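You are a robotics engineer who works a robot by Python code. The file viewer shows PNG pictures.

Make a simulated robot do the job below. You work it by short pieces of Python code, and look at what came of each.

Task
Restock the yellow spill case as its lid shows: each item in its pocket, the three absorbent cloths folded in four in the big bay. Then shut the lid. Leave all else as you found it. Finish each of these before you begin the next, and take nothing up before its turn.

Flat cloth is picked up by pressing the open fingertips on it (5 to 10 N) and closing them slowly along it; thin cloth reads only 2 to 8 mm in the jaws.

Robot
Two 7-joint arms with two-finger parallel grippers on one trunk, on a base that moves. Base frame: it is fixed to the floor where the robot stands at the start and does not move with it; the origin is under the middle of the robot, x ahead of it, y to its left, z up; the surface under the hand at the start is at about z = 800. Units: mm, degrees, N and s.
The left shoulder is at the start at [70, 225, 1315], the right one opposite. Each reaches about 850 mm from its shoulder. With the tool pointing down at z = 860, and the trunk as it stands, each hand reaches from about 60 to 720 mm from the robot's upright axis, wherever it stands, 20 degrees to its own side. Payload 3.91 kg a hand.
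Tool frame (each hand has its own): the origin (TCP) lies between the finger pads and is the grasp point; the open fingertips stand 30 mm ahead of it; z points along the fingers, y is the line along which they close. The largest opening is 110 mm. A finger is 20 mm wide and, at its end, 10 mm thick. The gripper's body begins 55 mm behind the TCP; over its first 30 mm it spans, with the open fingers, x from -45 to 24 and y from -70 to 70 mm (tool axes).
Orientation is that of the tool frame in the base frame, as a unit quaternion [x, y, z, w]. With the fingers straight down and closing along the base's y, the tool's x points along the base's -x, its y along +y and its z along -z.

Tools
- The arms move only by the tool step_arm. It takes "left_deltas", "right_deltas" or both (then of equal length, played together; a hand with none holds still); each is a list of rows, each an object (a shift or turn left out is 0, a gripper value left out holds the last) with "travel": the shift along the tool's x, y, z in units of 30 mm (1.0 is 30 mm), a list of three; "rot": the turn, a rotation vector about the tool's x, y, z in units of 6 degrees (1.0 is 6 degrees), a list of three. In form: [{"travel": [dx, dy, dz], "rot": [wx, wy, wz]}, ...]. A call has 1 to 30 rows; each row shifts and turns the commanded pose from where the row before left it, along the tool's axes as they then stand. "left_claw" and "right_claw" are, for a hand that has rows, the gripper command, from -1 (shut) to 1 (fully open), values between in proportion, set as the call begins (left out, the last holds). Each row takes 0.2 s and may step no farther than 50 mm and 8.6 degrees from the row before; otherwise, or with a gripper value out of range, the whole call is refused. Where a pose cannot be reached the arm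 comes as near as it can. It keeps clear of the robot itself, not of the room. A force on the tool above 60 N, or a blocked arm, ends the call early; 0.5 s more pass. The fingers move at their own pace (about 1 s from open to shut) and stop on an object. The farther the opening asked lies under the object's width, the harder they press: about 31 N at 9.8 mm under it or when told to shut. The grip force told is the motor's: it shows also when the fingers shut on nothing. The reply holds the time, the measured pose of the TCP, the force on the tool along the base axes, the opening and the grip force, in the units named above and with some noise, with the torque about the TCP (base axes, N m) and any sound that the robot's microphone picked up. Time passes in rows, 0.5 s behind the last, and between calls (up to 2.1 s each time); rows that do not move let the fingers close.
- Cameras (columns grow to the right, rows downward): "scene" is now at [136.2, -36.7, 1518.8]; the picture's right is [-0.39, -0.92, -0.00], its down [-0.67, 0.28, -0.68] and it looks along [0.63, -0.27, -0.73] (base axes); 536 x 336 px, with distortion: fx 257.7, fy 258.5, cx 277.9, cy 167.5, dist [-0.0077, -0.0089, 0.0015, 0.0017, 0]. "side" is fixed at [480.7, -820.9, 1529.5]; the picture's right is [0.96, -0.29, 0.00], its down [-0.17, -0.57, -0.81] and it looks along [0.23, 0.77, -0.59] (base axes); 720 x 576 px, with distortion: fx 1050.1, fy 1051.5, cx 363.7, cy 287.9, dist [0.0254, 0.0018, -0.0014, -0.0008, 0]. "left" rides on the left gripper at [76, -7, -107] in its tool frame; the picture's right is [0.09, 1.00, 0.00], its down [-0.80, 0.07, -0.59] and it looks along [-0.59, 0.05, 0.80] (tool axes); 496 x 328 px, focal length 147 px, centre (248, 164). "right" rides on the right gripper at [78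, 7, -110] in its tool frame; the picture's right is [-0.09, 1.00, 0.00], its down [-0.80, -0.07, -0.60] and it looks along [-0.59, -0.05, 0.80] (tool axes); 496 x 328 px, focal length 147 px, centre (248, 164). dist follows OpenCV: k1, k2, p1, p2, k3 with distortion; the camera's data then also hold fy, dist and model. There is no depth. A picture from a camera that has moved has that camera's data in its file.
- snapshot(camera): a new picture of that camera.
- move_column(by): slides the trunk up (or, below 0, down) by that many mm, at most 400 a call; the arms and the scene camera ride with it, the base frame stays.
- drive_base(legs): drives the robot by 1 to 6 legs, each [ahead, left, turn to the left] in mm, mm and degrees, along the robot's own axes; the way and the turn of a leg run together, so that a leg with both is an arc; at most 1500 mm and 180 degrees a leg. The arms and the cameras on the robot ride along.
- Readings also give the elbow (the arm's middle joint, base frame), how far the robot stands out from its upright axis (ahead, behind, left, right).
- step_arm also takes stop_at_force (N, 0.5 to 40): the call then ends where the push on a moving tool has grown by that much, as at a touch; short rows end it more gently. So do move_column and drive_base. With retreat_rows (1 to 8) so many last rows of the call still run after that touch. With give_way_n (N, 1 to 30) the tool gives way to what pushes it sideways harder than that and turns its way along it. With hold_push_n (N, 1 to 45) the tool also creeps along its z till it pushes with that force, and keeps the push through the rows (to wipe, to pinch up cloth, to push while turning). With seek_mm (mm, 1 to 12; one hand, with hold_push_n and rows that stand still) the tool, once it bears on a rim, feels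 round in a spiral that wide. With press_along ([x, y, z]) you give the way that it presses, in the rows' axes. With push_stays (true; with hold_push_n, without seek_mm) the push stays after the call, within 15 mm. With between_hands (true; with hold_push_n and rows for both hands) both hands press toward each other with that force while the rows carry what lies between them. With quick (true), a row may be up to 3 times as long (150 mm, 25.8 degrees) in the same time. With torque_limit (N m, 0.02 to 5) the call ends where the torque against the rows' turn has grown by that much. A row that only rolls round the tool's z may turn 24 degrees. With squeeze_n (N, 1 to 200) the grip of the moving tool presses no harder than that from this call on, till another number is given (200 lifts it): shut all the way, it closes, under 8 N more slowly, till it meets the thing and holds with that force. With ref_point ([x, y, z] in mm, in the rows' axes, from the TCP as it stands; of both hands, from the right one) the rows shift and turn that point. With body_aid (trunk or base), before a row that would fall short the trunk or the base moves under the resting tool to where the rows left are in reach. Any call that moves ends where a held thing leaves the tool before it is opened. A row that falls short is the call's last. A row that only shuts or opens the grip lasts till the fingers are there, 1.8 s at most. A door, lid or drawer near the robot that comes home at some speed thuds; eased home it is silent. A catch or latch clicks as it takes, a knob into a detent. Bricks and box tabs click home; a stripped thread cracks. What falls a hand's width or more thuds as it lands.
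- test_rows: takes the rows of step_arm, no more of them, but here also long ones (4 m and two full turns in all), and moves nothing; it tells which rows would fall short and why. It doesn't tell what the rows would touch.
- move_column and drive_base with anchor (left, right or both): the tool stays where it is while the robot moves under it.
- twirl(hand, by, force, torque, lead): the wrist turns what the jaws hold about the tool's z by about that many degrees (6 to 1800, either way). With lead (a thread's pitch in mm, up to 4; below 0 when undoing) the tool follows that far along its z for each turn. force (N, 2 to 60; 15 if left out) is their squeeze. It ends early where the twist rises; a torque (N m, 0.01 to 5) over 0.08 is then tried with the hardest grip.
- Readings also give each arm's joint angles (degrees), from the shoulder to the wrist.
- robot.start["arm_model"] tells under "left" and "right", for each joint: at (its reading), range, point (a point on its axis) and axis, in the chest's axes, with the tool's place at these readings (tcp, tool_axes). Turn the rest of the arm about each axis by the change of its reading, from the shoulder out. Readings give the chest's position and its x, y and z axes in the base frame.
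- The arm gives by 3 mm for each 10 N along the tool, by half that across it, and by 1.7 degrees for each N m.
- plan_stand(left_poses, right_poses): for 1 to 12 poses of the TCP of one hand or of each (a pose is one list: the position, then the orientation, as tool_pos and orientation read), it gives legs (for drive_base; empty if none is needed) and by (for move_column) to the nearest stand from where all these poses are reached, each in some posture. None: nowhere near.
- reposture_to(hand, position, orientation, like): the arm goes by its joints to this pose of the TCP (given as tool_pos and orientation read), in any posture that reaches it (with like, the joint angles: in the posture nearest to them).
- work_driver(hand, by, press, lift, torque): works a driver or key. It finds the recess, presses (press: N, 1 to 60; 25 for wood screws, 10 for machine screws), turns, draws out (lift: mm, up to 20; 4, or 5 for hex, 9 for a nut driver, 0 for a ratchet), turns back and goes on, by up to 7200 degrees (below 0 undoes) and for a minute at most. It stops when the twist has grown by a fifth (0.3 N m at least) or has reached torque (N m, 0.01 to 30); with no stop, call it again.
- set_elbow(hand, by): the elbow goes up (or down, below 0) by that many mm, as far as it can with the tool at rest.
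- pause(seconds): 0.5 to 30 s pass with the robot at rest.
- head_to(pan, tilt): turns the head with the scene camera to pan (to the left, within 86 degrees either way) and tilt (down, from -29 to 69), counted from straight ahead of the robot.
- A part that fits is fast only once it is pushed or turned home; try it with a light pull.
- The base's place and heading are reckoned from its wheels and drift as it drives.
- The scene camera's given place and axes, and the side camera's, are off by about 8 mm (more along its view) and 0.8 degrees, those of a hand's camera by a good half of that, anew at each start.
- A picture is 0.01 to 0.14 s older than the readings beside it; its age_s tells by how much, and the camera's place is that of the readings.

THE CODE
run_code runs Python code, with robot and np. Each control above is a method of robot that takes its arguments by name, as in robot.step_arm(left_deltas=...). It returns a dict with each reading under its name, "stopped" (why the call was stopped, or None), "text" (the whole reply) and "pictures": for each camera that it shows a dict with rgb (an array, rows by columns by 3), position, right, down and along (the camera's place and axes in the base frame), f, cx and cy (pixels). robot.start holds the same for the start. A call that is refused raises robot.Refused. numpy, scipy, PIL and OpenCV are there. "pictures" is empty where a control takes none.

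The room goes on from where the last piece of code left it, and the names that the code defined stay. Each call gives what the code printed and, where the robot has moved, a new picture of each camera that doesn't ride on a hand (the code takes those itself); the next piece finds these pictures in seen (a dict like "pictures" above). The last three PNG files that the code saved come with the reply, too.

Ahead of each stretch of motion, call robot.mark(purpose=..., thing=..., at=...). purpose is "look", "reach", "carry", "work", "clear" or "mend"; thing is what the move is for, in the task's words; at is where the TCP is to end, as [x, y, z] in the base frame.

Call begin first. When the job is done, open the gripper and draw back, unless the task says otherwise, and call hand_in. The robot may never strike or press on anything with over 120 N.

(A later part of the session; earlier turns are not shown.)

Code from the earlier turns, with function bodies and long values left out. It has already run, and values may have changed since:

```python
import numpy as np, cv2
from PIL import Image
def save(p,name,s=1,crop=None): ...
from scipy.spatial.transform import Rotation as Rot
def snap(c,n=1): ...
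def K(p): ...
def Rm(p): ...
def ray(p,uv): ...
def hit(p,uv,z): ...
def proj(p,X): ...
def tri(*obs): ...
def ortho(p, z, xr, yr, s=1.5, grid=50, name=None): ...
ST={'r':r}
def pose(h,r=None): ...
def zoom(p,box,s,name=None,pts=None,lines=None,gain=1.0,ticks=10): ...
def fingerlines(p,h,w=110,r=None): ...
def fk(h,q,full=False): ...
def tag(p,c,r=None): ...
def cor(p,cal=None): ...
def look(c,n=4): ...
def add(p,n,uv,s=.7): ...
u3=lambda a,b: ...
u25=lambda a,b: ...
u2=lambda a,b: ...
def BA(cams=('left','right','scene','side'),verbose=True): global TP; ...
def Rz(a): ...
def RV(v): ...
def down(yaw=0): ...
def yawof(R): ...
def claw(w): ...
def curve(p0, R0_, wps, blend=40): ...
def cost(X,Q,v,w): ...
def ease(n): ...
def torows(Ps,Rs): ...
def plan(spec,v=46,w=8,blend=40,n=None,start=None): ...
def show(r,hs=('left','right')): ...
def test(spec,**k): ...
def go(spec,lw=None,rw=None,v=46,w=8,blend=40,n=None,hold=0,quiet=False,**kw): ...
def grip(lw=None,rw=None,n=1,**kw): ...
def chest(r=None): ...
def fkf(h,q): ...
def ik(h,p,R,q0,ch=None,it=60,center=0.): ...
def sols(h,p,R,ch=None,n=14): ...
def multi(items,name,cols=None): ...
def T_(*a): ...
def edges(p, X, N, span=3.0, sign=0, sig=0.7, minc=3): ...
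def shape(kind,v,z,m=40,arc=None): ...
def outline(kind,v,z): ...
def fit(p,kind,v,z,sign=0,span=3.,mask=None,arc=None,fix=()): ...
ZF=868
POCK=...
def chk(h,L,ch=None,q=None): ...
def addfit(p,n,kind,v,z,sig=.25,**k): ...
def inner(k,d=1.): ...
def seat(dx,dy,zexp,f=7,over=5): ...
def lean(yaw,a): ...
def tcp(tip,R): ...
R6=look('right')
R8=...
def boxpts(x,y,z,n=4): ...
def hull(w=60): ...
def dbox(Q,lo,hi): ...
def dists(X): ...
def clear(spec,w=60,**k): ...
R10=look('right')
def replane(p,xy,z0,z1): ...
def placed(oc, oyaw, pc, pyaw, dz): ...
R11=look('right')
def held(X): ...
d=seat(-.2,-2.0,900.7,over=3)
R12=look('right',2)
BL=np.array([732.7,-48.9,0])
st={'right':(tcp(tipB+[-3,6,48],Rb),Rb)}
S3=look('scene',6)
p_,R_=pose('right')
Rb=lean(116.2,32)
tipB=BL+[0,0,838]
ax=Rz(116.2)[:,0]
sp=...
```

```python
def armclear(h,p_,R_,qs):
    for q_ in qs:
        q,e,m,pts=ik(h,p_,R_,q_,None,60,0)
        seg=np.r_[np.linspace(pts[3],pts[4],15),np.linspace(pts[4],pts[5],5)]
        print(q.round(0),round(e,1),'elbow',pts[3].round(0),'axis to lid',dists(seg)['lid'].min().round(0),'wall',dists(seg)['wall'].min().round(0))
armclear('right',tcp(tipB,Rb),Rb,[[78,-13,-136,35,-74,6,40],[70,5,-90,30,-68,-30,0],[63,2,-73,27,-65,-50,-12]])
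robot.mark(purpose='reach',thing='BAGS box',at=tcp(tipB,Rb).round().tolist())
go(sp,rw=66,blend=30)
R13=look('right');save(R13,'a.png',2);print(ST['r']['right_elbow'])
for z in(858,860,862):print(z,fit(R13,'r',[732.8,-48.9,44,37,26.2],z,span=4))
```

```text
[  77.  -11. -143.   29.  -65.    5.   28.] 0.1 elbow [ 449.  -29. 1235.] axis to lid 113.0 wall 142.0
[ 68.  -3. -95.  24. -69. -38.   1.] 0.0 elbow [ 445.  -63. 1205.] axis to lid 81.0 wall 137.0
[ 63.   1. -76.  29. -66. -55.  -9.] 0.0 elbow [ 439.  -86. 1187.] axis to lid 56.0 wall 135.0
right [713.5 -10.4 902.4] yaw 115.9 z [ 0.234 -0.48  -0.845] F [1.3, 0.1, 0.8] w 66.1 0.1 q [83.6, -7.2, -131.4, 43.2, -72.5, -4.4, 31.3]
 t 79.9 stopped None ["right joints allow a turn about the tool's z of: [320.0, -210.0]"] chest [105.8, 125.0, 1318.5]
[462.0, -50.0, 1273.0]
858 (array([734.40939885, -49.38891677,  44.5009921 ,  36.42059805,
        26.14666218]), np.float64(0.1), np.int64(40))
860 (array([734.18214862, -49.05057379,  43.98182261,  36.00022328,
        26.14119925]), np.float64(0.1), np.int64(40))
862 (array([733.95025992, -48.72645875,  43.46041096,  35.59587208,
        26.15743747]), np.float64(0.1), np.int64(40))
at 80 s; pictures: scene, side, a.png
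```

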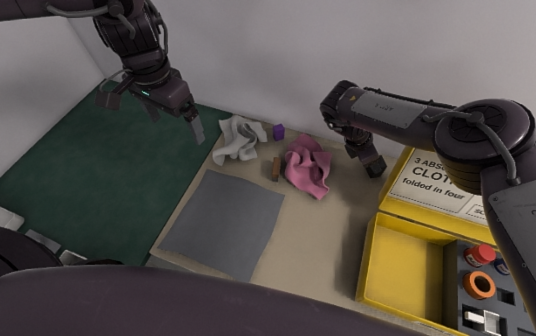

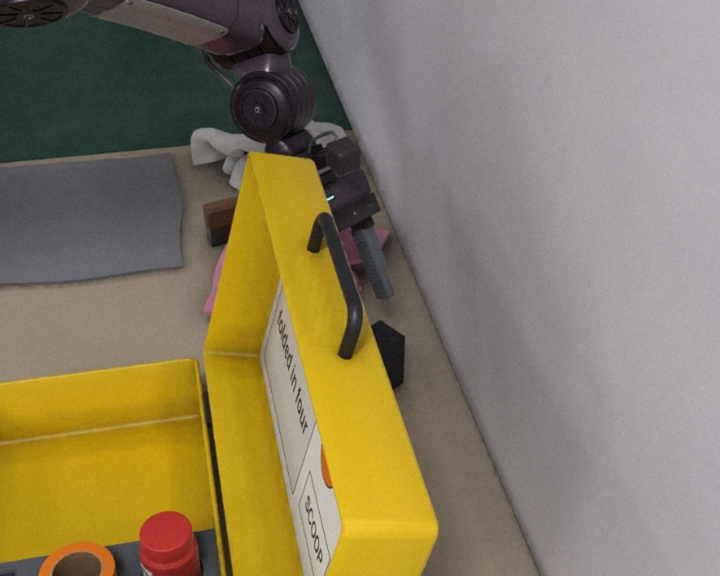

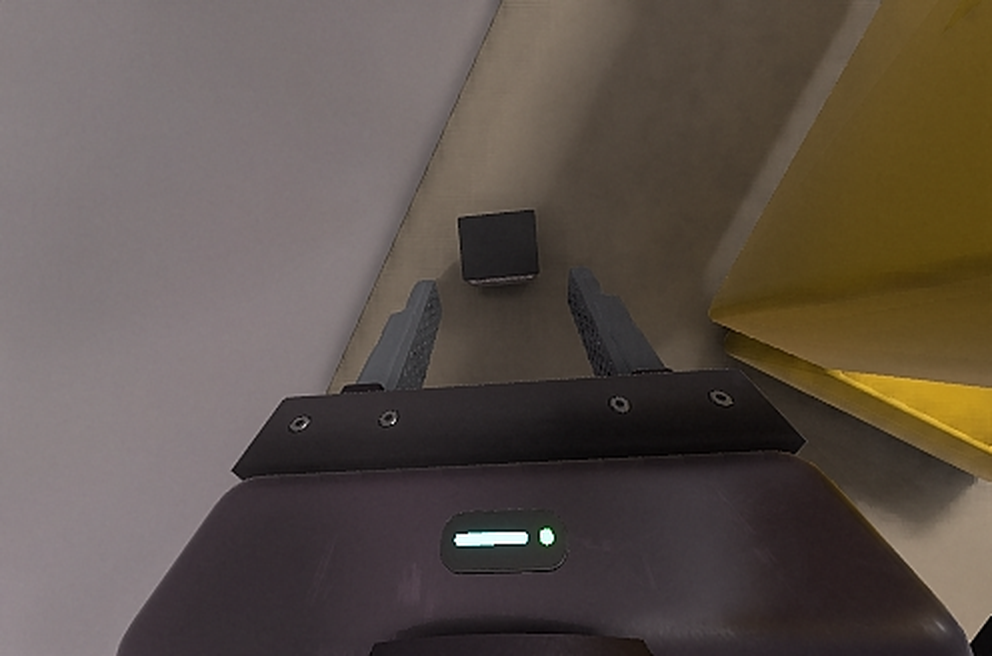

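```python
BL=np.array([734.1,-49,0]);tipB=BL+[0,0,840]-2*ax
go({'right':[(tcp(tipB,Rb),Rb)]},v=18)
r=grip(rw=0,squeeze_n=25)
pg,Rg=pose('right');G=look('right',2)
if 40<r['right_grip_width']<46:
    POCK['bags'][1][:2]=[420.3,-408.7];POCK['pH'][1][:2]=[425.7,-346.8]
    pt,Rt=placed(BL,26.15,POCK['bags'][1],85.3,76)
    sp={'right':[(pg+25*ax+[0,0,20],Rg),(pg+110*ax+[-10,0,75],Rg),((500,40,985),lean(125,32)),((400,-200,985),lean(160,32)),(pt+[-5,10,45],Rt),(pt,Rt)]}
    clear(sp,w=44);test(sp)
```

```text
right [726.9 -35.3 864.6] yaw 116.5 z [ 0.236 -0.474 -0.849] F [0.7, -0.1, 0.7] w 66.1 0.1 q [75.1, -6.2, -124.4, 30.5, -69.5, -11.5, 19.3]
 t 81.7 stopped None ["right joints allow a turn about the tool's z of: [320.0, -200.0]"] chest [105.8, 125.0, 1317.8]
right [727.2 -35.3 865. ] yaw 116.5 z [ 0.235 -0.475 -0.848] F [1.5, -0.3, 2.4] w 42.9 21.9 q [74.8, -6.8, -124.6, 29.4, -69.7, -11.3, 19.0]
 t 83.1 stopped None ["right joints allow a turn about the tool's z of: [320.0, -200.0]"] chest [105.7, 125.0, 1317.8]
right 19 rows; clearance {'lid': (17, 'body', 0), 'case': (35, 'finger', 19), 'wall': (32, 'body', 0), 'bottles': (34, 'finger', 19)}
19 rows: right hand would fall short: row 12, 13, 14, 15, 16, 17 (row 12: joint 3, 4 at its end (1 is at the shoulder); short by 21.0 mm and 3.0 degrees; another posture of the arm reaches the last pose; with body_aid the robot looks for a place from which the rows are in reach)
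at 83 s; pictures: scene, side
```

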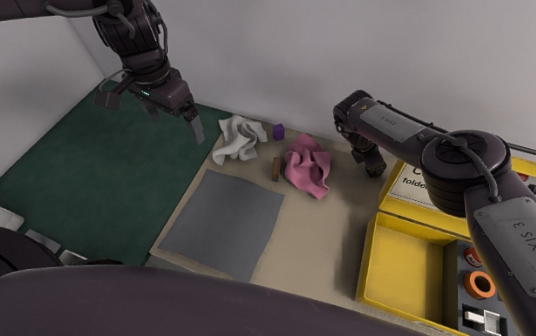

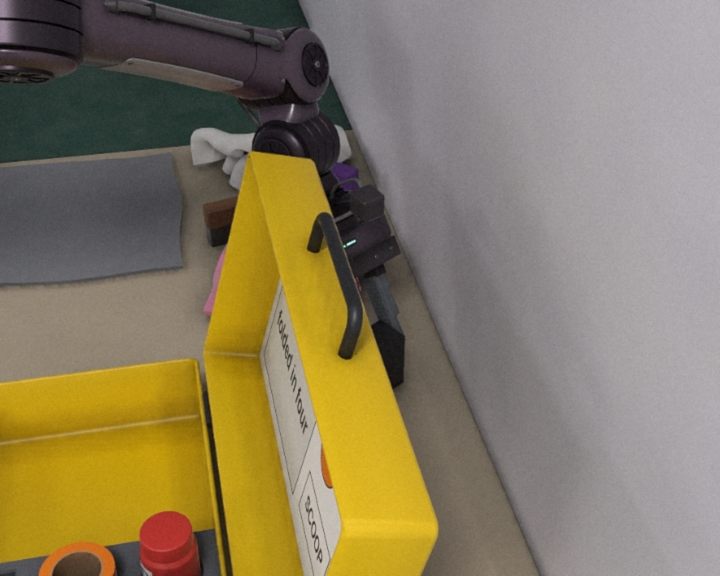

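```python
sp={'right':[(pg+25*ax+[0,0,20],Rg),(pg+110*ax+[-10,0,70],Rg),((520,45,960),lean(116,26)),((440,-130,975),lean(122,16)),((420,-320,975),lean(155,22)),(pt+[0,5,30],Rt),(pt,Rt)]}
clear(sp,w=44);test(sp);print(pt)
rows,tr=plan(sp);t=robot.test_rows(**rows)['text']
if 'every row' in t:
    robot.mark(purpose='carry',thing='BAGS box',at=(pt-[0,0,26]).round().tolist())
    go(sp)
    R14=look('right');save(R14,'a.png',2)
    ol=held(outline('r',[*BL[:2],43.5,35.7,26.15],860));c=ol[:4].mean(0);print('pred',c,ol[:4,2])
    print('box',fit(R14,'r',[c[0],c[1],43.5,35.7,85.3],c[2],span=3))
    for k in('pH','brush'): print(k,POCK[k][1].round(1),fit(R14,*POCK[k],ZF-1,sign=1,span=4))
    a=zoom(R14,(170,80,330,220),5,gain=1.6,lines=[proj(cor(R14),ol),proj(cor(R14),outline(*POCK['bags'],ZF))]);b=zoom(G,(170,80,330,220),5,gain=1.6,lines=[proj(cor(R14),ol)])
    Image.fromarray(np.hstack([a,b])).save('b.png')
```

```text
right 19 rows; clearance {'lid': (17, 'body', 0), 'case': (35, 'finger', 19), 'wall': (32, 'body', 0), 'bottles': (34, 'finger', 19)}
19 rows: every row is in reach
[ 405.00010907 -407.59848395  941.        ]
right [ 404.5 -406.7  939. ] yaw 175.3 z [ 0.526 -0.041 -0.85 ] F [-0.7, -2.6, -1.2] w 42.6 22.5 q [104.8, 129.9, -127.0, 113.6, -38.5, -9.6, -109.8]
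 t 88.1 stopped None ["right joints allow a turn about the tool's z of: [290.0, -70.0]"] chest [102.9, 122.0, 1318.2]
pred [ 419.77902005 -407.8722605   933.95249054] [934.11152552 933.99904784 933.79345557 933.90593325]
box (array([ 420.06950573, -408.15702263,   43.38233271,   36.01311975,
         85.44716348]), np.float64(0.17), np.int64(38))
pH [ 425.7 -346.8   29.1   37.3   -4.6] (array([ 426.03351019, -345.07877687,   30.46209526,   36.32557272,
         -5.41417637]), np.float64(0.13), np.int64(33))
brush [ 350.6 -392.    25.2   65.6   -5.1] (array([ 348.09326152, -394.02335515,   30.27154292,   64.51767203,
         -4.68372517]), np.float64(0.24), np.int64(14))
at 88 s; pictures: scene, side, a.png, b.png
```

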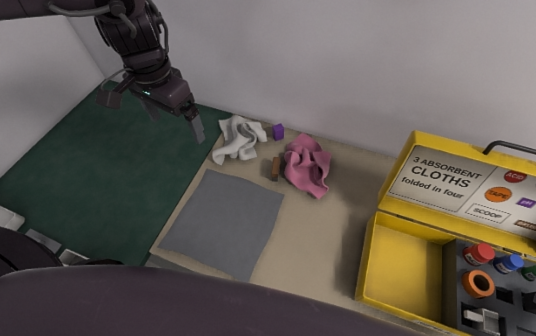

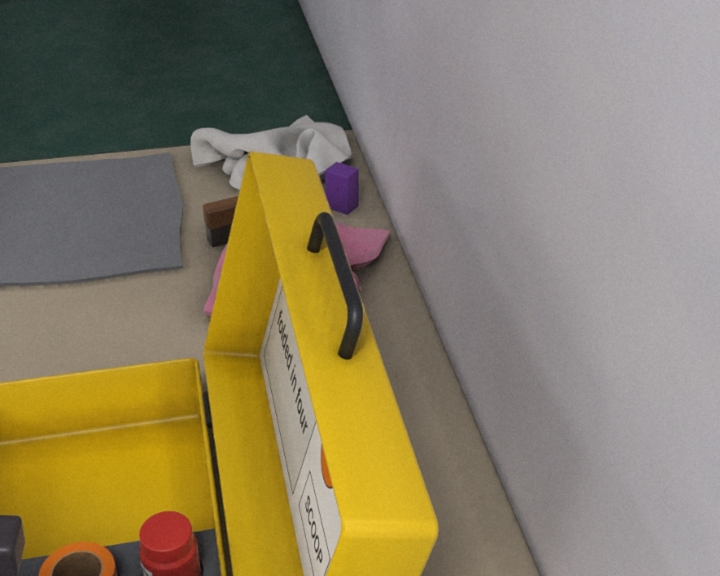

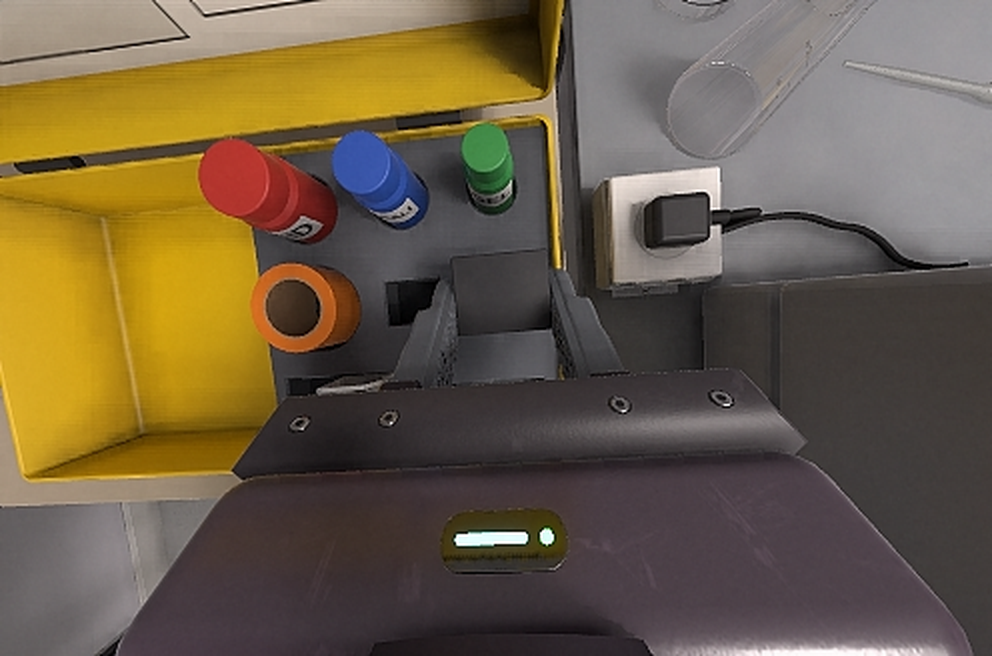

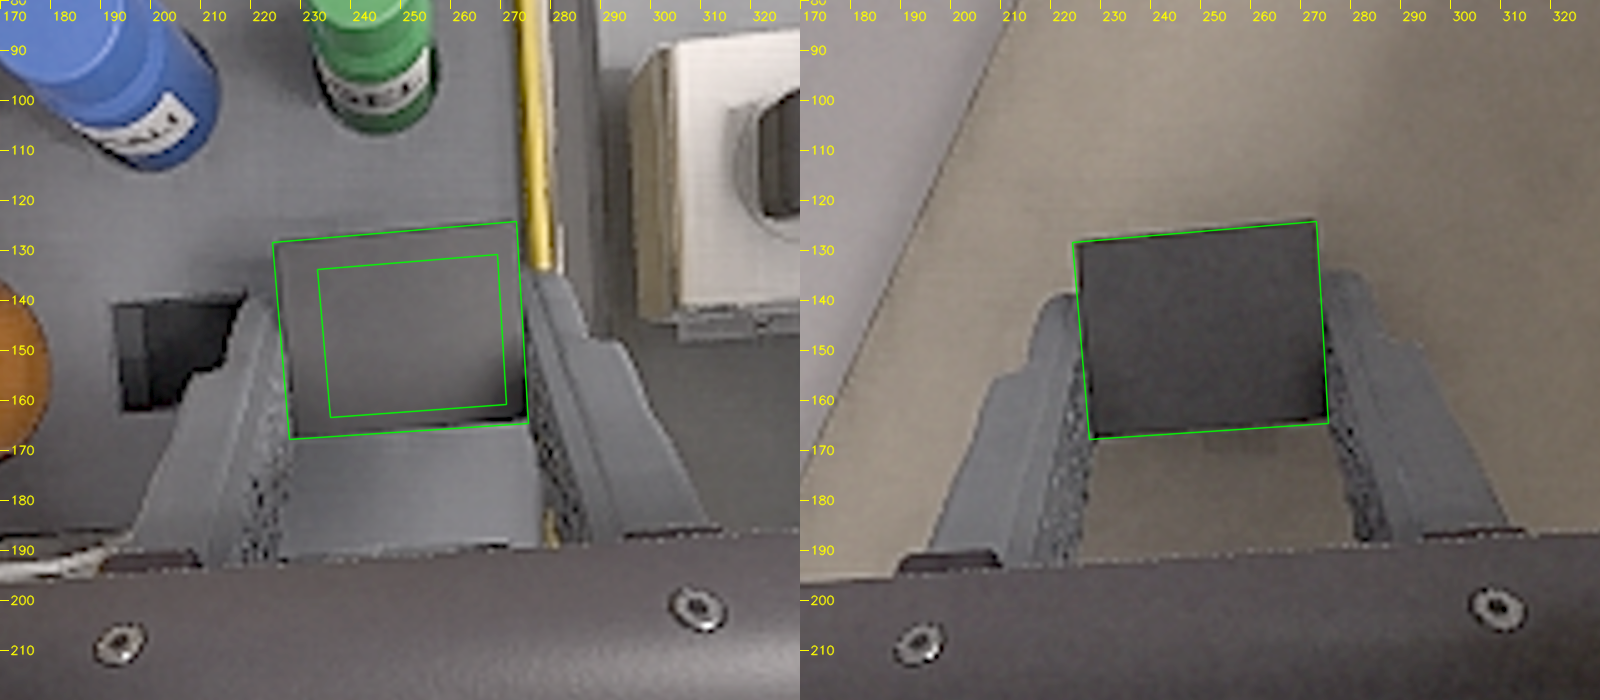

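```python
a=ortho(cor(R14),868,(380,470),(-450,-300),5,grid=10);b=ortho(cor(R11),868,(380,470),(-450,-300),5,grid=10)
Image.fromarray(np.hstack([(255*(x/255.)**.6).astype(np.uint8) for x in(a,b)])).save('a.png')
for p_ in(R11,R14):
    print([fit(p_,'c',v,z,span=4)[0].round(1) for v,z in(([487,-411,11],920),([492,-350,14.7],920),([498,-284,18.3],919.5))],fit(p_,'c',[431,-280.5,17.3],895,sign=1,span=4)[0].round(1))
```

```text
[array([ 487.8, -410.8,   11.1]), array([ 492.4, -350.6,   14.6]), array([ 498.2, -284.7,   18.7])] [ 431.5 -281.2   17.3]
[array([ 489.7, -411. ,   11.1]), array([ 494.3, -350.2,   14.7]), array([ 499.4, -284.1,   18.7])] [ 433.  -281.    17.2]
at 88 s; pictures: a.png
```

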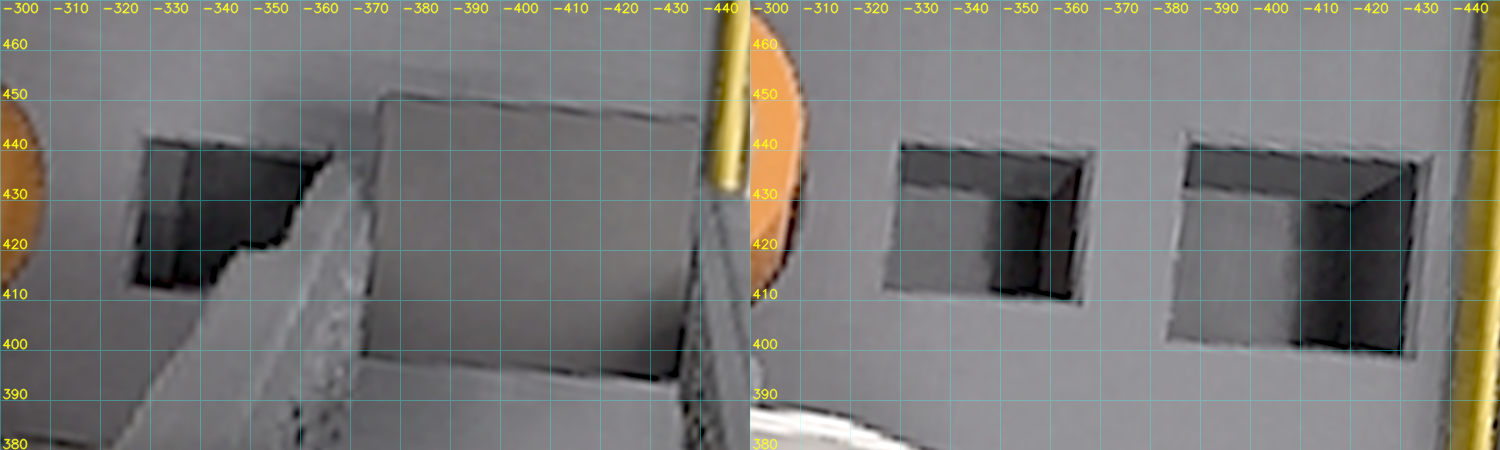

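```python
d=seat(1.5,-.9,915)
if d<3:
    robot.mark(purpose='clear',thing='BAGS box',at=[400,-408,970]);grip(rw=56)
p_,R_=pose('right');BR=np.array([644.,253,0]);Rr=lean(190,28)
sp={'right':[(p_+[-3,0,55],R_),((420,-290,975),lean(175,14)),((445,-100,970),lean(178,8)),((540,130,955),lean(186,20)),(tcp(BR+[0,0,885],Rr),Rr)]}
clear(sp,w=45);test({'right':sp['right']+[(tcp(BR+[0,0,830],Rr),Rr)]})
```

```text
right [ 406.8 -407.   915.6] yaw 175.4 z [ 0.526 -0.041 -0.85 ] F [0.6, -1.2, 0.7] w 42.6 21.9 q [106.9, 128.2, -132.7, 110.6, -34.3, -9.7, -111.6]
 t 90.0 stopped stopped in row 7 (right hand): the force on the tool changed by as much as was asked; the commanded pose now lies on the row's line, as far along as the tool got ["right joints allow a turn about the tool's z of: [300.0, -70.0]", "stopped in row 7 (right hand): the force on the tool changed by as much as was asked; the commanded pose now lies on the row's line, as far along as the tool got"] chest [102.9, 122.0, 1318.6]
left to go 0.6
right [ 406.1 -407.6  915.8] yaw 175.4 z [ 0.526 -0.041 -0.85 ] F [0.4, -1.7, 0.3] w 55.7 0.1 q [106.8, 128.2, -132.6, 110.5, -34.3, -9.6, -111.6]
 t 90.8 stopped None ["right joints allow a turn about the tool's z of: [300.0, -70.0]"] chest [102.6, 122.2, 1318.7]
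right 18 rows; clearance {'lid': (52, 'cam', 10), 'case': (10, 'finger', 0), 'wall': (151, 'cam', 18), 'bottles': (33, 'finger', 0)}
19 rows: every row is in reach
at 91 s; pictures: scene, side
```

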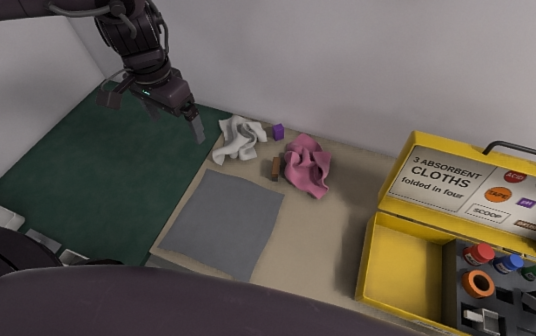

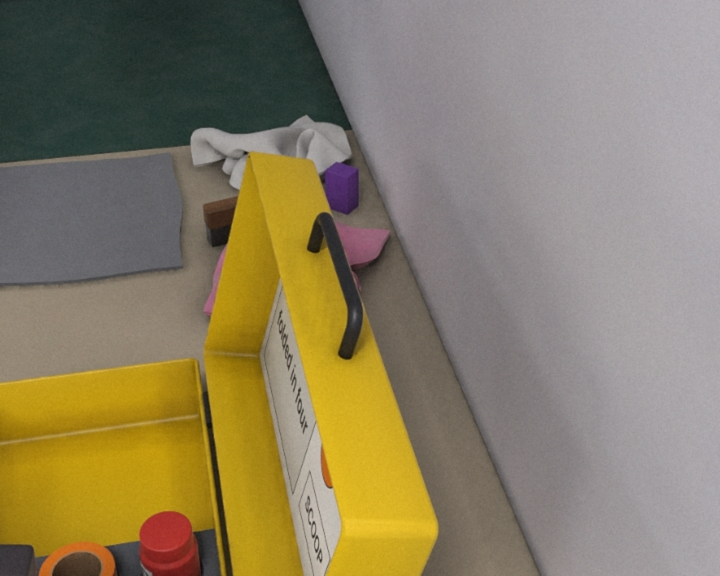

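```python
robot.mark(purpose='reach',thing='BRUSH',at=tcp(BR+[0,0,832],Rr).round().tolist())
go(sp,blend=30)
R15=look('right');save(R15,'a.png',2)
for z in(843,846,849):print(z,fit(R15,'r',[644,253,62,21,10],z,span=6))
ortho(cor(R15),846,(580,830),(150,350),4,grid=20,name='b.png');
```

```text
right [628.7 250.2 910.8] yaw -170.0 z [ 0.462  0.08  -0.883] F [-0.3, -0.8, 1.3] w 55.7 0.0 q [82.2, -10.3, -114.6, 66.6, -55.1, -24.4, -23.2]
 t 95.4 stopped None ["right joints allow a turn about the tool's z of: [310.0, -70.0]"] chest [105.4, 125.9, 1318.4]
843 (array([646.19138607, 252.42765598,  63.51512362,  20.96072715,
         9.16551818]), np.float64(0.2), np.int64(40))
846 (array([646.24625557, 252.33458586,  62.51444256,  20.61468604,
         9.08821833]), np.float64(0.2), np.int64(40))
849 (array([646.12250245, 253.16154671,  61.46727989,  21.9490483 ,
         9.00488894]), np.float64(0.21), np.int64(40))
at 95 s; pictures: scene, side, a.png, b.png
```

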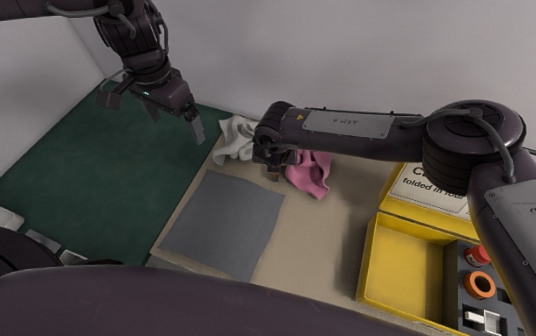

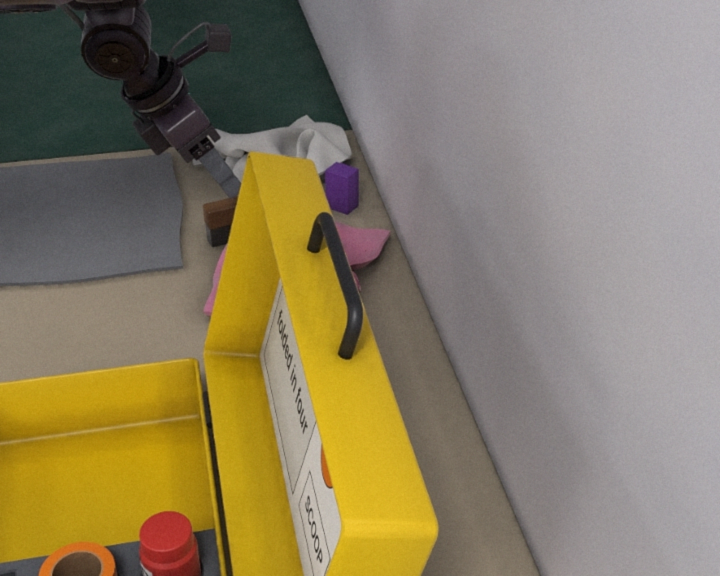

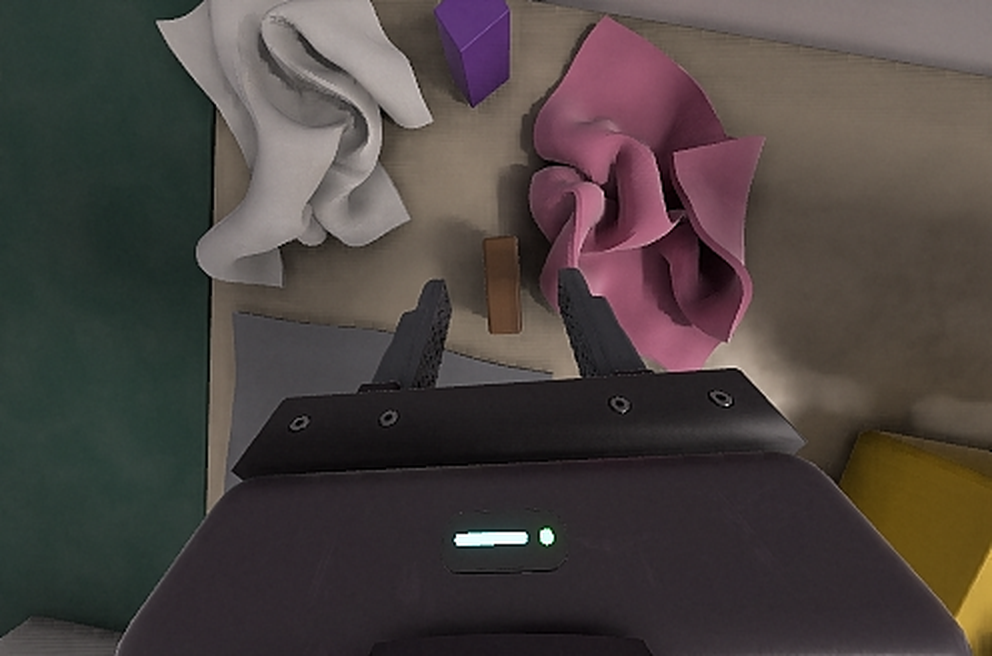

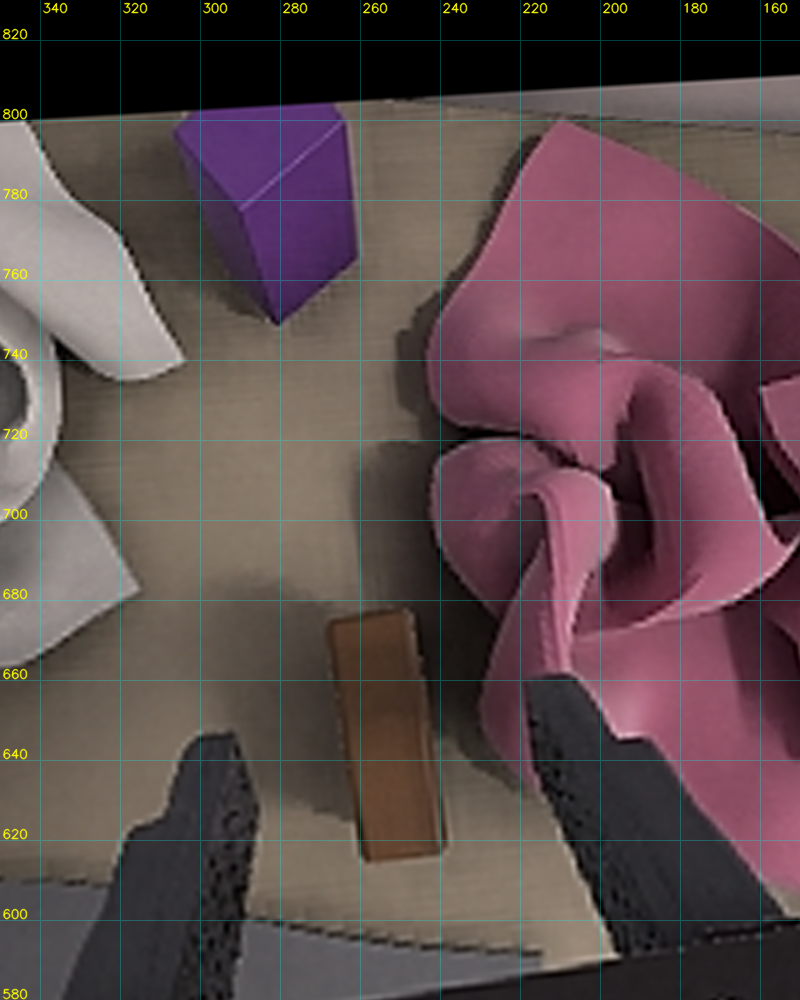

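```python
BR=np.array([646.2,253,0]);Rr=lean(189,28);ax=Rz(9)[:,0];tip=BR+[0,0,833]+2*ax
go({'right':[(tcp(tip+[0,0,35],Rr),Rr),(tcp(tip,Rr),Rr)]},rw=33,v=8,blend=8)
r=grip(rw=0,squeeze_n=25)
pg,Rg=pose('right');G=look('right',2)
if 18<r['right_grip_width']<24:
    POCK['brush'][1][:2]=[350.3,-393.2]
    pt,Rt=placed(BR,9,POCK['brush'][1],-94.7,76)
    sp={'right':[(pg+[0,0,70],Rg),((530,100,955),lean(160,18)),((420,-120,965),lean(105,16)),((360,-300,965),lean(88,24)),(pt+[0,3,22],Rt),(pt,Rt)]}
    clear(sp,w=22);rows,tr=plan(sp);t=robot.test_rows(**rows)['text'];print(t,pt)
    if 'every row' in t:
        robot.mark(purpose='carry',thing='BRUSH',at=(pt-[0,0,26]).round().tolist())
        go(sp)
        R16=look('right');save(R16,'a.png',2)
        ol=held(outline('r',[*BR[:2],61.5,21.5,9],849));c=ol[:4].mean(0);print('pred',c,ol[:4,2])
        print('brush',fit(R16,'r',[c[0],c[1],61.5,21.5,85.3],c[2],span=3))
        print(fit(R16,*POCK['pH'],ZF-1,sign=1,span=4),[fit(R16,'c',v,z,span=4)[0].round(1) for v,z in(([487,-411,11],920),([492,-350,14.7],920))])
        a=zoom(R16,(170,80,330,220),5,gain=1.6,lines=[proj(cor(R16),ol),proj(cor(R16),outline(*POCK['brush'],ZF))]);b=zoom(G,(170,80,330,220),5,gain=1.6,lines=[proj(cor(R16),ol)])
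        Image.fromarray(np.hstack([a,b])).save('b.png')
```

```text
right [634.6 251.2 859.4] yaw -170.8 z [ 0.467  0.077 -0.881] F [0.6, -1.6, -0.3] w 32.5 0.0 q [74.6, -12.7, -116.6, 57.0, -49.1, -25.9, -29.3]
 t 97.5 stopped None ["right joints allow a turn about the tool's z of: [240.0, -60.0]"] chest [105.3, 125.9, 1318.4]
right [635.  251.6 859.3] yaw -170.8 z [ 0.465  0.073 -0.882] F [0.7, -1.5, -0.6] w 21.2 24.0 q [74.5, -13.0, -116.6, 56.5, -49.3, -25.7, -29.4]
 t 98.6 stopped None ["right joints allow a turn about the tool's z of: [240.0, -60.0]"] chest [105.2, 125.8, 1318.5]
right 20 rows; clearance {'lid': (66, 'cam', 9), 'case': (29, 'finger', 20), 'wall': (146, 'cam', 0), 'bottles': (61, 'body', 20)}
every row is in reach [ 351.59241847 -381.98707645  935.3       ]
right [ 350.9 -382.3  933. ] yaw 85.4 z [-0.038 -0.466 -0.884] F [2.7, -0.2, 3.2] w 21.2 24.0 q [-34.3, 11.2, 33.4, 125.0, -5.4, -90.7, -101.8]
 t 105.2 stopped None ["right joints allow a turn about the tool's z of: [320.0, -110.0]"] chest [102.8, 123.2, 1318.8]
pred [ 349.61981127 -393.47182038  922.65391155] [922.55657534 922.50427143 922.75124777 922.80355168]
brush (array([ 349.49155293, -393.34581113,   60.22877508,   21.01018068,
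         84.77965826]), np.float64(0.22), np.int64(36))
(array([ 426.23692427, -344.32347997,   28.95732653,   41.47300439,
         -7.30921946]), np.float64(0.15), np.int64(29)) [array([ 487.2, -411.7,   11.1]), array([ 491.9, -351. ,   14.8])]
at 105 s; pictures: scene, side, a.png, b.png
```

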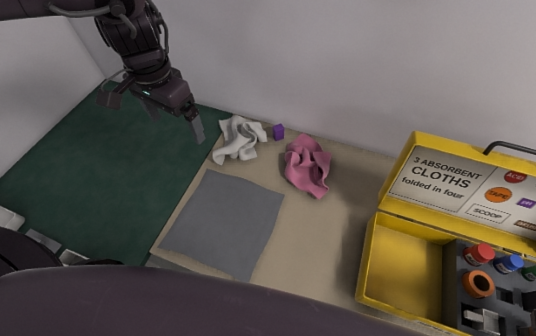

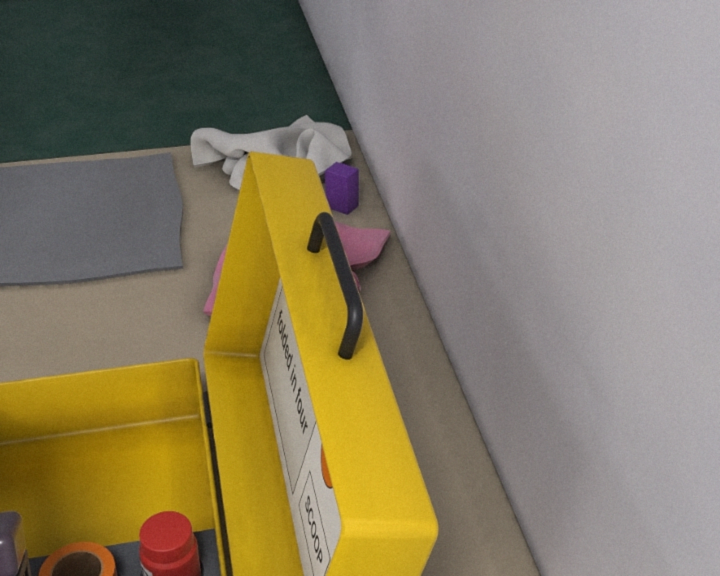

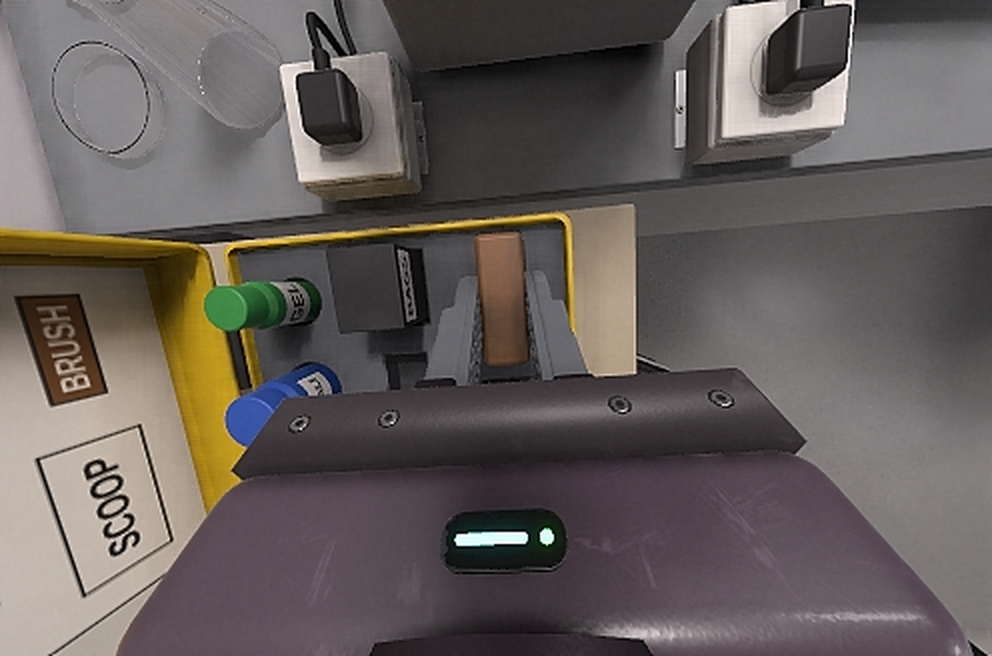

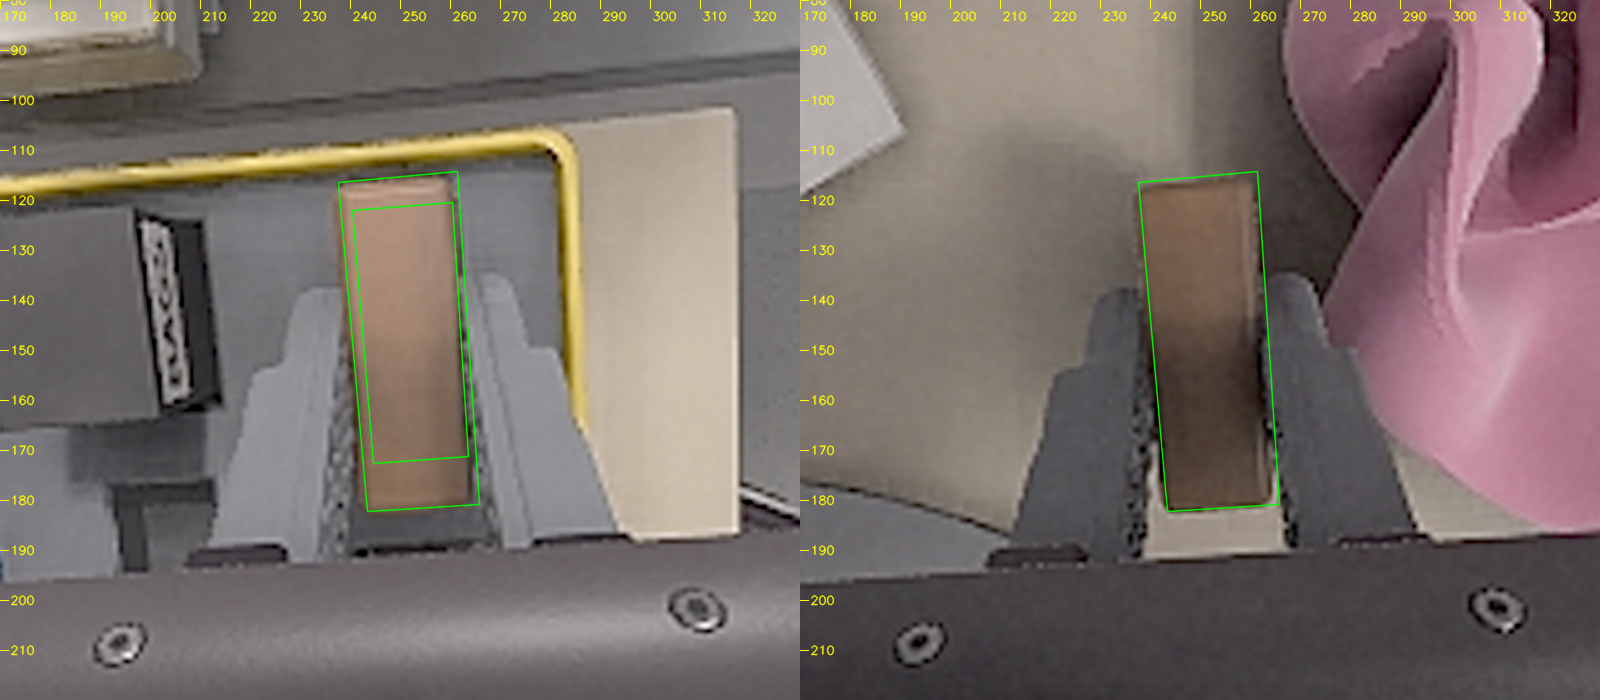

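```python
d=seat(-.2,-.8,909.3)
if d<3:
    robot.mark(purpose='clear',thing='BRUSH',at=[351,-380,960]);grip(rw=36)
print(ST['r']['right_elbow'])
pc=replane(R15,[(777.5,290),(800,264),(797.5,306.3)],846,855);print(pc, replane(R15,[(748.5,280.5),(766,260.5)],846,800))
PU=np.array([790.5,285,0])
for a_ in(38,44):
    Ru=lean(220,a_)
    clear({'right':[(tcp(PU+[0,0,840],Ru),Ru)]},w=54,start={'right':(tcp(PU+[-20,-17,885],Ru),Ru)})
    for zc in(1200,1160,1120):
        print(zc);chk('right',[('purple',tcp(PU+[0,0,840],Ru),Ru)],(np.array([105,125.5,zc]),Rz(.3)),np.array([80,-8,-95,45,-44,-9,-80.]))
    print(robot.plan_stand(right_poses=[np.r_[tcp(PU+[0,0,840],Ru),Rot.from_matrix(Ru).as_quat()].tolist()])['text'])
```

```text
right [ 351.2 -382.9  908.8] yaw 85.2 z [-0.039 -0.468 -0.883] F [3.3, -0.4, 2.8] w 21.2 24.2 q [-35.9, 13.3, 30.8, 121.6, -4.9, -87.1, -98.5]
 t 107.3 stopped stopped in row 6 (right hand): the force on the tool changed by as much as was asked; the commanded pose now lies on the row's line, as far along as the tool got ["right joints allow a turn about the tool's z of: [330.0, -130.0]", "stopped in row 6 (right hand): the force on the tool changed by as much as was asked; the commanded pose now lies on the row's line, as far along as the tool got"] chest [102.8, 123.2, 1318.8]
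left to go -0.5
right [ 349.9 -383.1  908.3] yaw 85.4 z [-0.039 -0.467 -0.883] F [3.4, -0.3, 1.3] w 36.2 0.0 q [-36.1, 13.2, 30.9, 121.6, -4.9, -87.0, -98.4]
 t 108.0 stopped None ["right joints allow a turn about the tool's z of: [330.0, -130.0]"] chest [102.7, 123.2, 1318.8]
[13.0, -180.0, 1075.0]
[[771.44514371 288.12248785 855.        ]
 [792.88484034 263.34494459 855.        ]
 [790.50117972 303.65551055 855.        ]] [[772.39219077 287.8478294  800.        ]
 [794.08815717 263.04959981 800.        ]]
right 2 rows; clearance {'lid': (161, 'wrist', 0), 'case': (247, 'wrist', 2), 'wall': (20, 'finger', 2), 'bottles': (414, 'wrist', 0)}
1200
purple [ 74.  -8. -88.  37. -41. -12. -94.] err 0.0 margin 15 [ 455.  -34. 1123.]
1160
purple [ 80.  -6. -90.  43. -45. -11. -88.] err 0.0 margin 17 [ 462.  -43. 1109.]
1120
purple [ 86.  -5. -93.  46. -48.  -8. -82.] err 0.0 margin 18 [ 467.  -49. 1098.]
legs: [[150.0, 75.0, 0.0]]
by: 0.0
right 2 rows; clearance {'lid': (147, 'wrist', 0), 'case': (221, 'wrist', 2), 'wall': (20, 'finger', 2), 'bottles': (393, 'wrist', 0)}
1200
purple [ 71.  -2. -88.  47. -33. -16. -96.] err 0.0 margin 21 [ 455.  -65. 1106.]
1160
purple [ 76.  -0. -88.  52. -37. -16. -90.] err 0.0 margin 23 [ 462.  -75. 1090.]
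1120
purple [ 81.   1. -89.  55. -41. -15. -85.] err 0.0 margin 24 [ 468.  -80. 1077.]
legs: [[75.0, 75.0, 0.0]]
by: -100.0
at 108 s; pictures: scene, side
```

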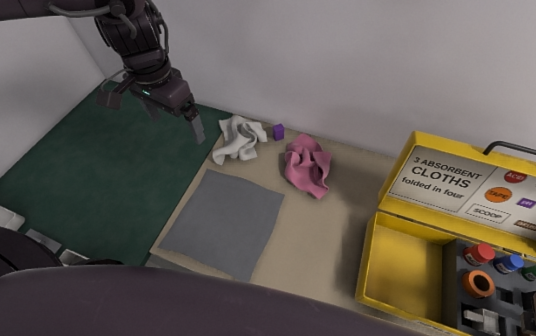

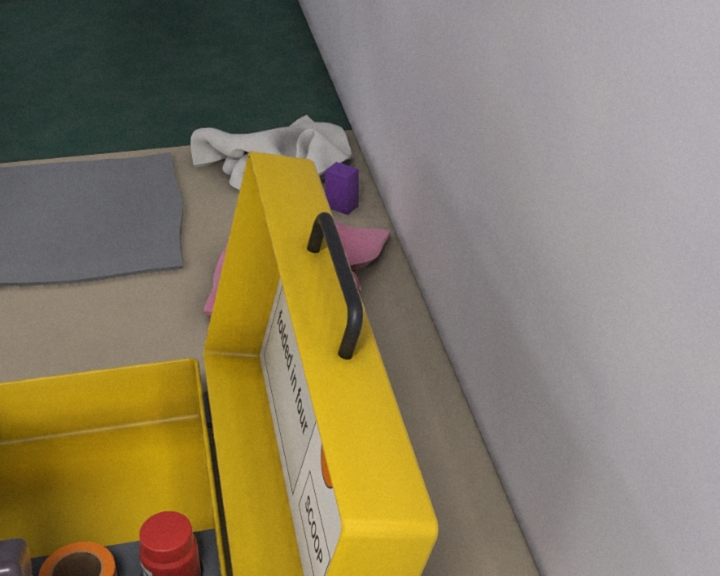

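```python
PU=np.array([791.7,283.5,0]);Ru=lean(220.5,42);ax=Rz(40.5)[:,0]
p_,R_=pose('right')
sp={'right':[(p_+[0,3,62],R_),((430,-200,985),lean(110,16)),((500,30,1010),lean(170,20)),((680,190,1030),Ru)]}
clear(sp,w=36);rows,tr=plan(sp);t=robot.test_rows(**rows)['text'];print(t)
if 'every row' in t:
    robot.mark(purpose='reach',thing='pH box',at=tcp(PU+[0,0,840],Ru).round().tolist())
    go(sp,blend=30);print(ST['r']['right_elbow'])
    r=robot.move_column(by=-100);ST['r']=r;show(r);print(r['right_elbow'])
    sp={'right':[(tcp(PU-25*ax+[0,0,880],Ru),Ru)]}
    clear(sp,w=52);test({'right':sp['right']+[(tcp(PU+[0,0,840],Ru),Ru)]})
```

```text
right 21 rows; clearance {'lid': (78, 'cam', 11), 'case': (2, 'finger', 0), 'wall': (115, 'finger', 21), 'bottles': (48, 'body', 0)}
every row is in reach
right [ 679.9  190.3 1030.9] yaw -139.5 z [ 0.508  0.431 -0.746] F [0.3, 0.3, 0.4] w 36.2 0.0 q [24.1, -5.0, -21.7, 90.6, -44.4, -67.5, -149.1]
 t 113.3 stopped None ["right joints allow a turn about the tool's z of: [10.0, -130.0]"] chest [105.0, 125.1, 1319.4]
[309.0, -68.0, 1055.0]
left [ 518.4  434.5 1029.8] yaw -15.1 z [ 0.  0. -1.] F [-2.5, -0.6, 0.6] w 109.9 0.0 q [143.5, 59.1, -140.2, 117.4, -77.4, 20.9, 124.2]
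right [679.5 189.8 931.9] yaw -139.6 z [ 0.509  0.433 -0.744] F [1.5, -2.9, -1.0] w 36.2 0.1 q [24.7, -4.6, -21.9, 90.5, -45.6, -67.3, -147.5]
 t 115.1 stopped None [] chest [104.2, 124.9, 1218.6]
[311.0, -70.0, 955.0]
right 4 rows; clearance {'lid': (94, 'wrist', 0), 'case': (182, 'body', 0), 'wall': (37, 'finger', 4), 'bottles': (338, 'wrist', 0)}
5 rows: every row is in reach
at 115 s; pictures: scene, side
```

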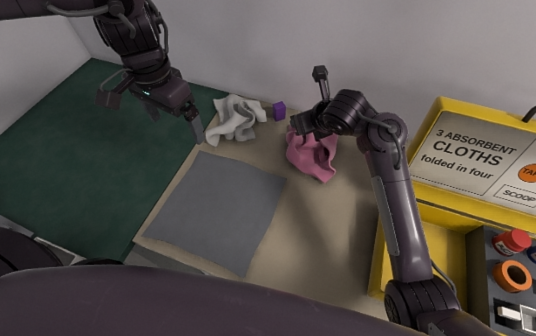

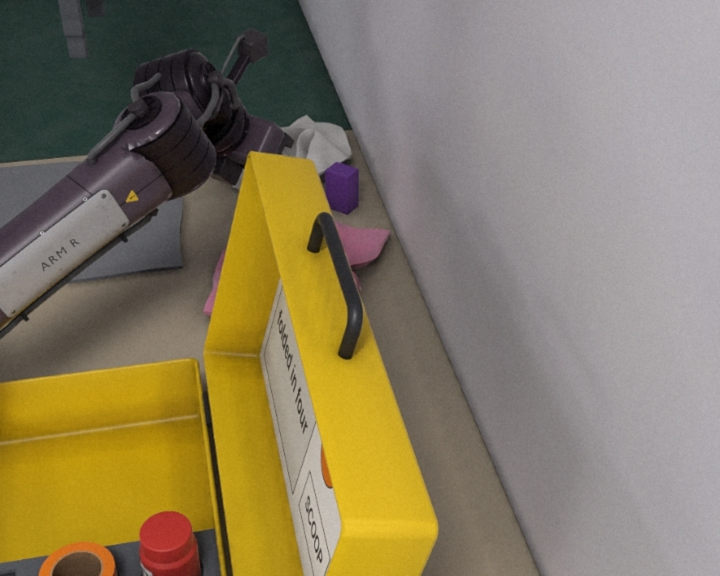

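```python
go(sp,rw=52,v=35);print(ST['r']['right_elbow'])
R17=look('right');save(R17,'a.png',2)
for z in(853,855,857):print(z,fit(R17,'r',[791.7,283.5,24.5,33,40.5],z,span=4))
w=fit(R17,'r',[791.7,283.5,24.5,33,40.5],855,span=4)[0]
multi([(R17,(791,283,850),35,10,[outline('r',w,855),outline('r',w,800)])],'b.png')
```

```text
right [757.9 254.  901.7] yaw -139.6 z [ 0.511  0.434 -0.742] F [-0.5, -1.1, -0.2] w 52.2 0.1 q [44.1, -7.0, -35.4, 59.6, -33.3, -50.5, -146.6]
 t 116.3 stopped None ["right joints allow a turn about the tool's z of: [30.0, -130.0]"] chest [105.1, 125.3, 1218.8]
[388.0, -54.0, 1017.0]
853 (array([793.57218885, 284.88919345,  26.00290077,  33.93859925,
        40.99792783]), np.float64(0.15), np.int64(40))
855 (array([793.10865171, 284.4286444 ,  25.73123454,  33.57465418,
        41.03293471]), np.float64(0.17), np.int64(40))
857 (array([792.63437504, 283.92541479,  25.42126657,  33.12927765,
        40.91166873]), np.float64(0.17), np.int64(40))
at 116 s; pictures: scene, side, a.png, b.png
```

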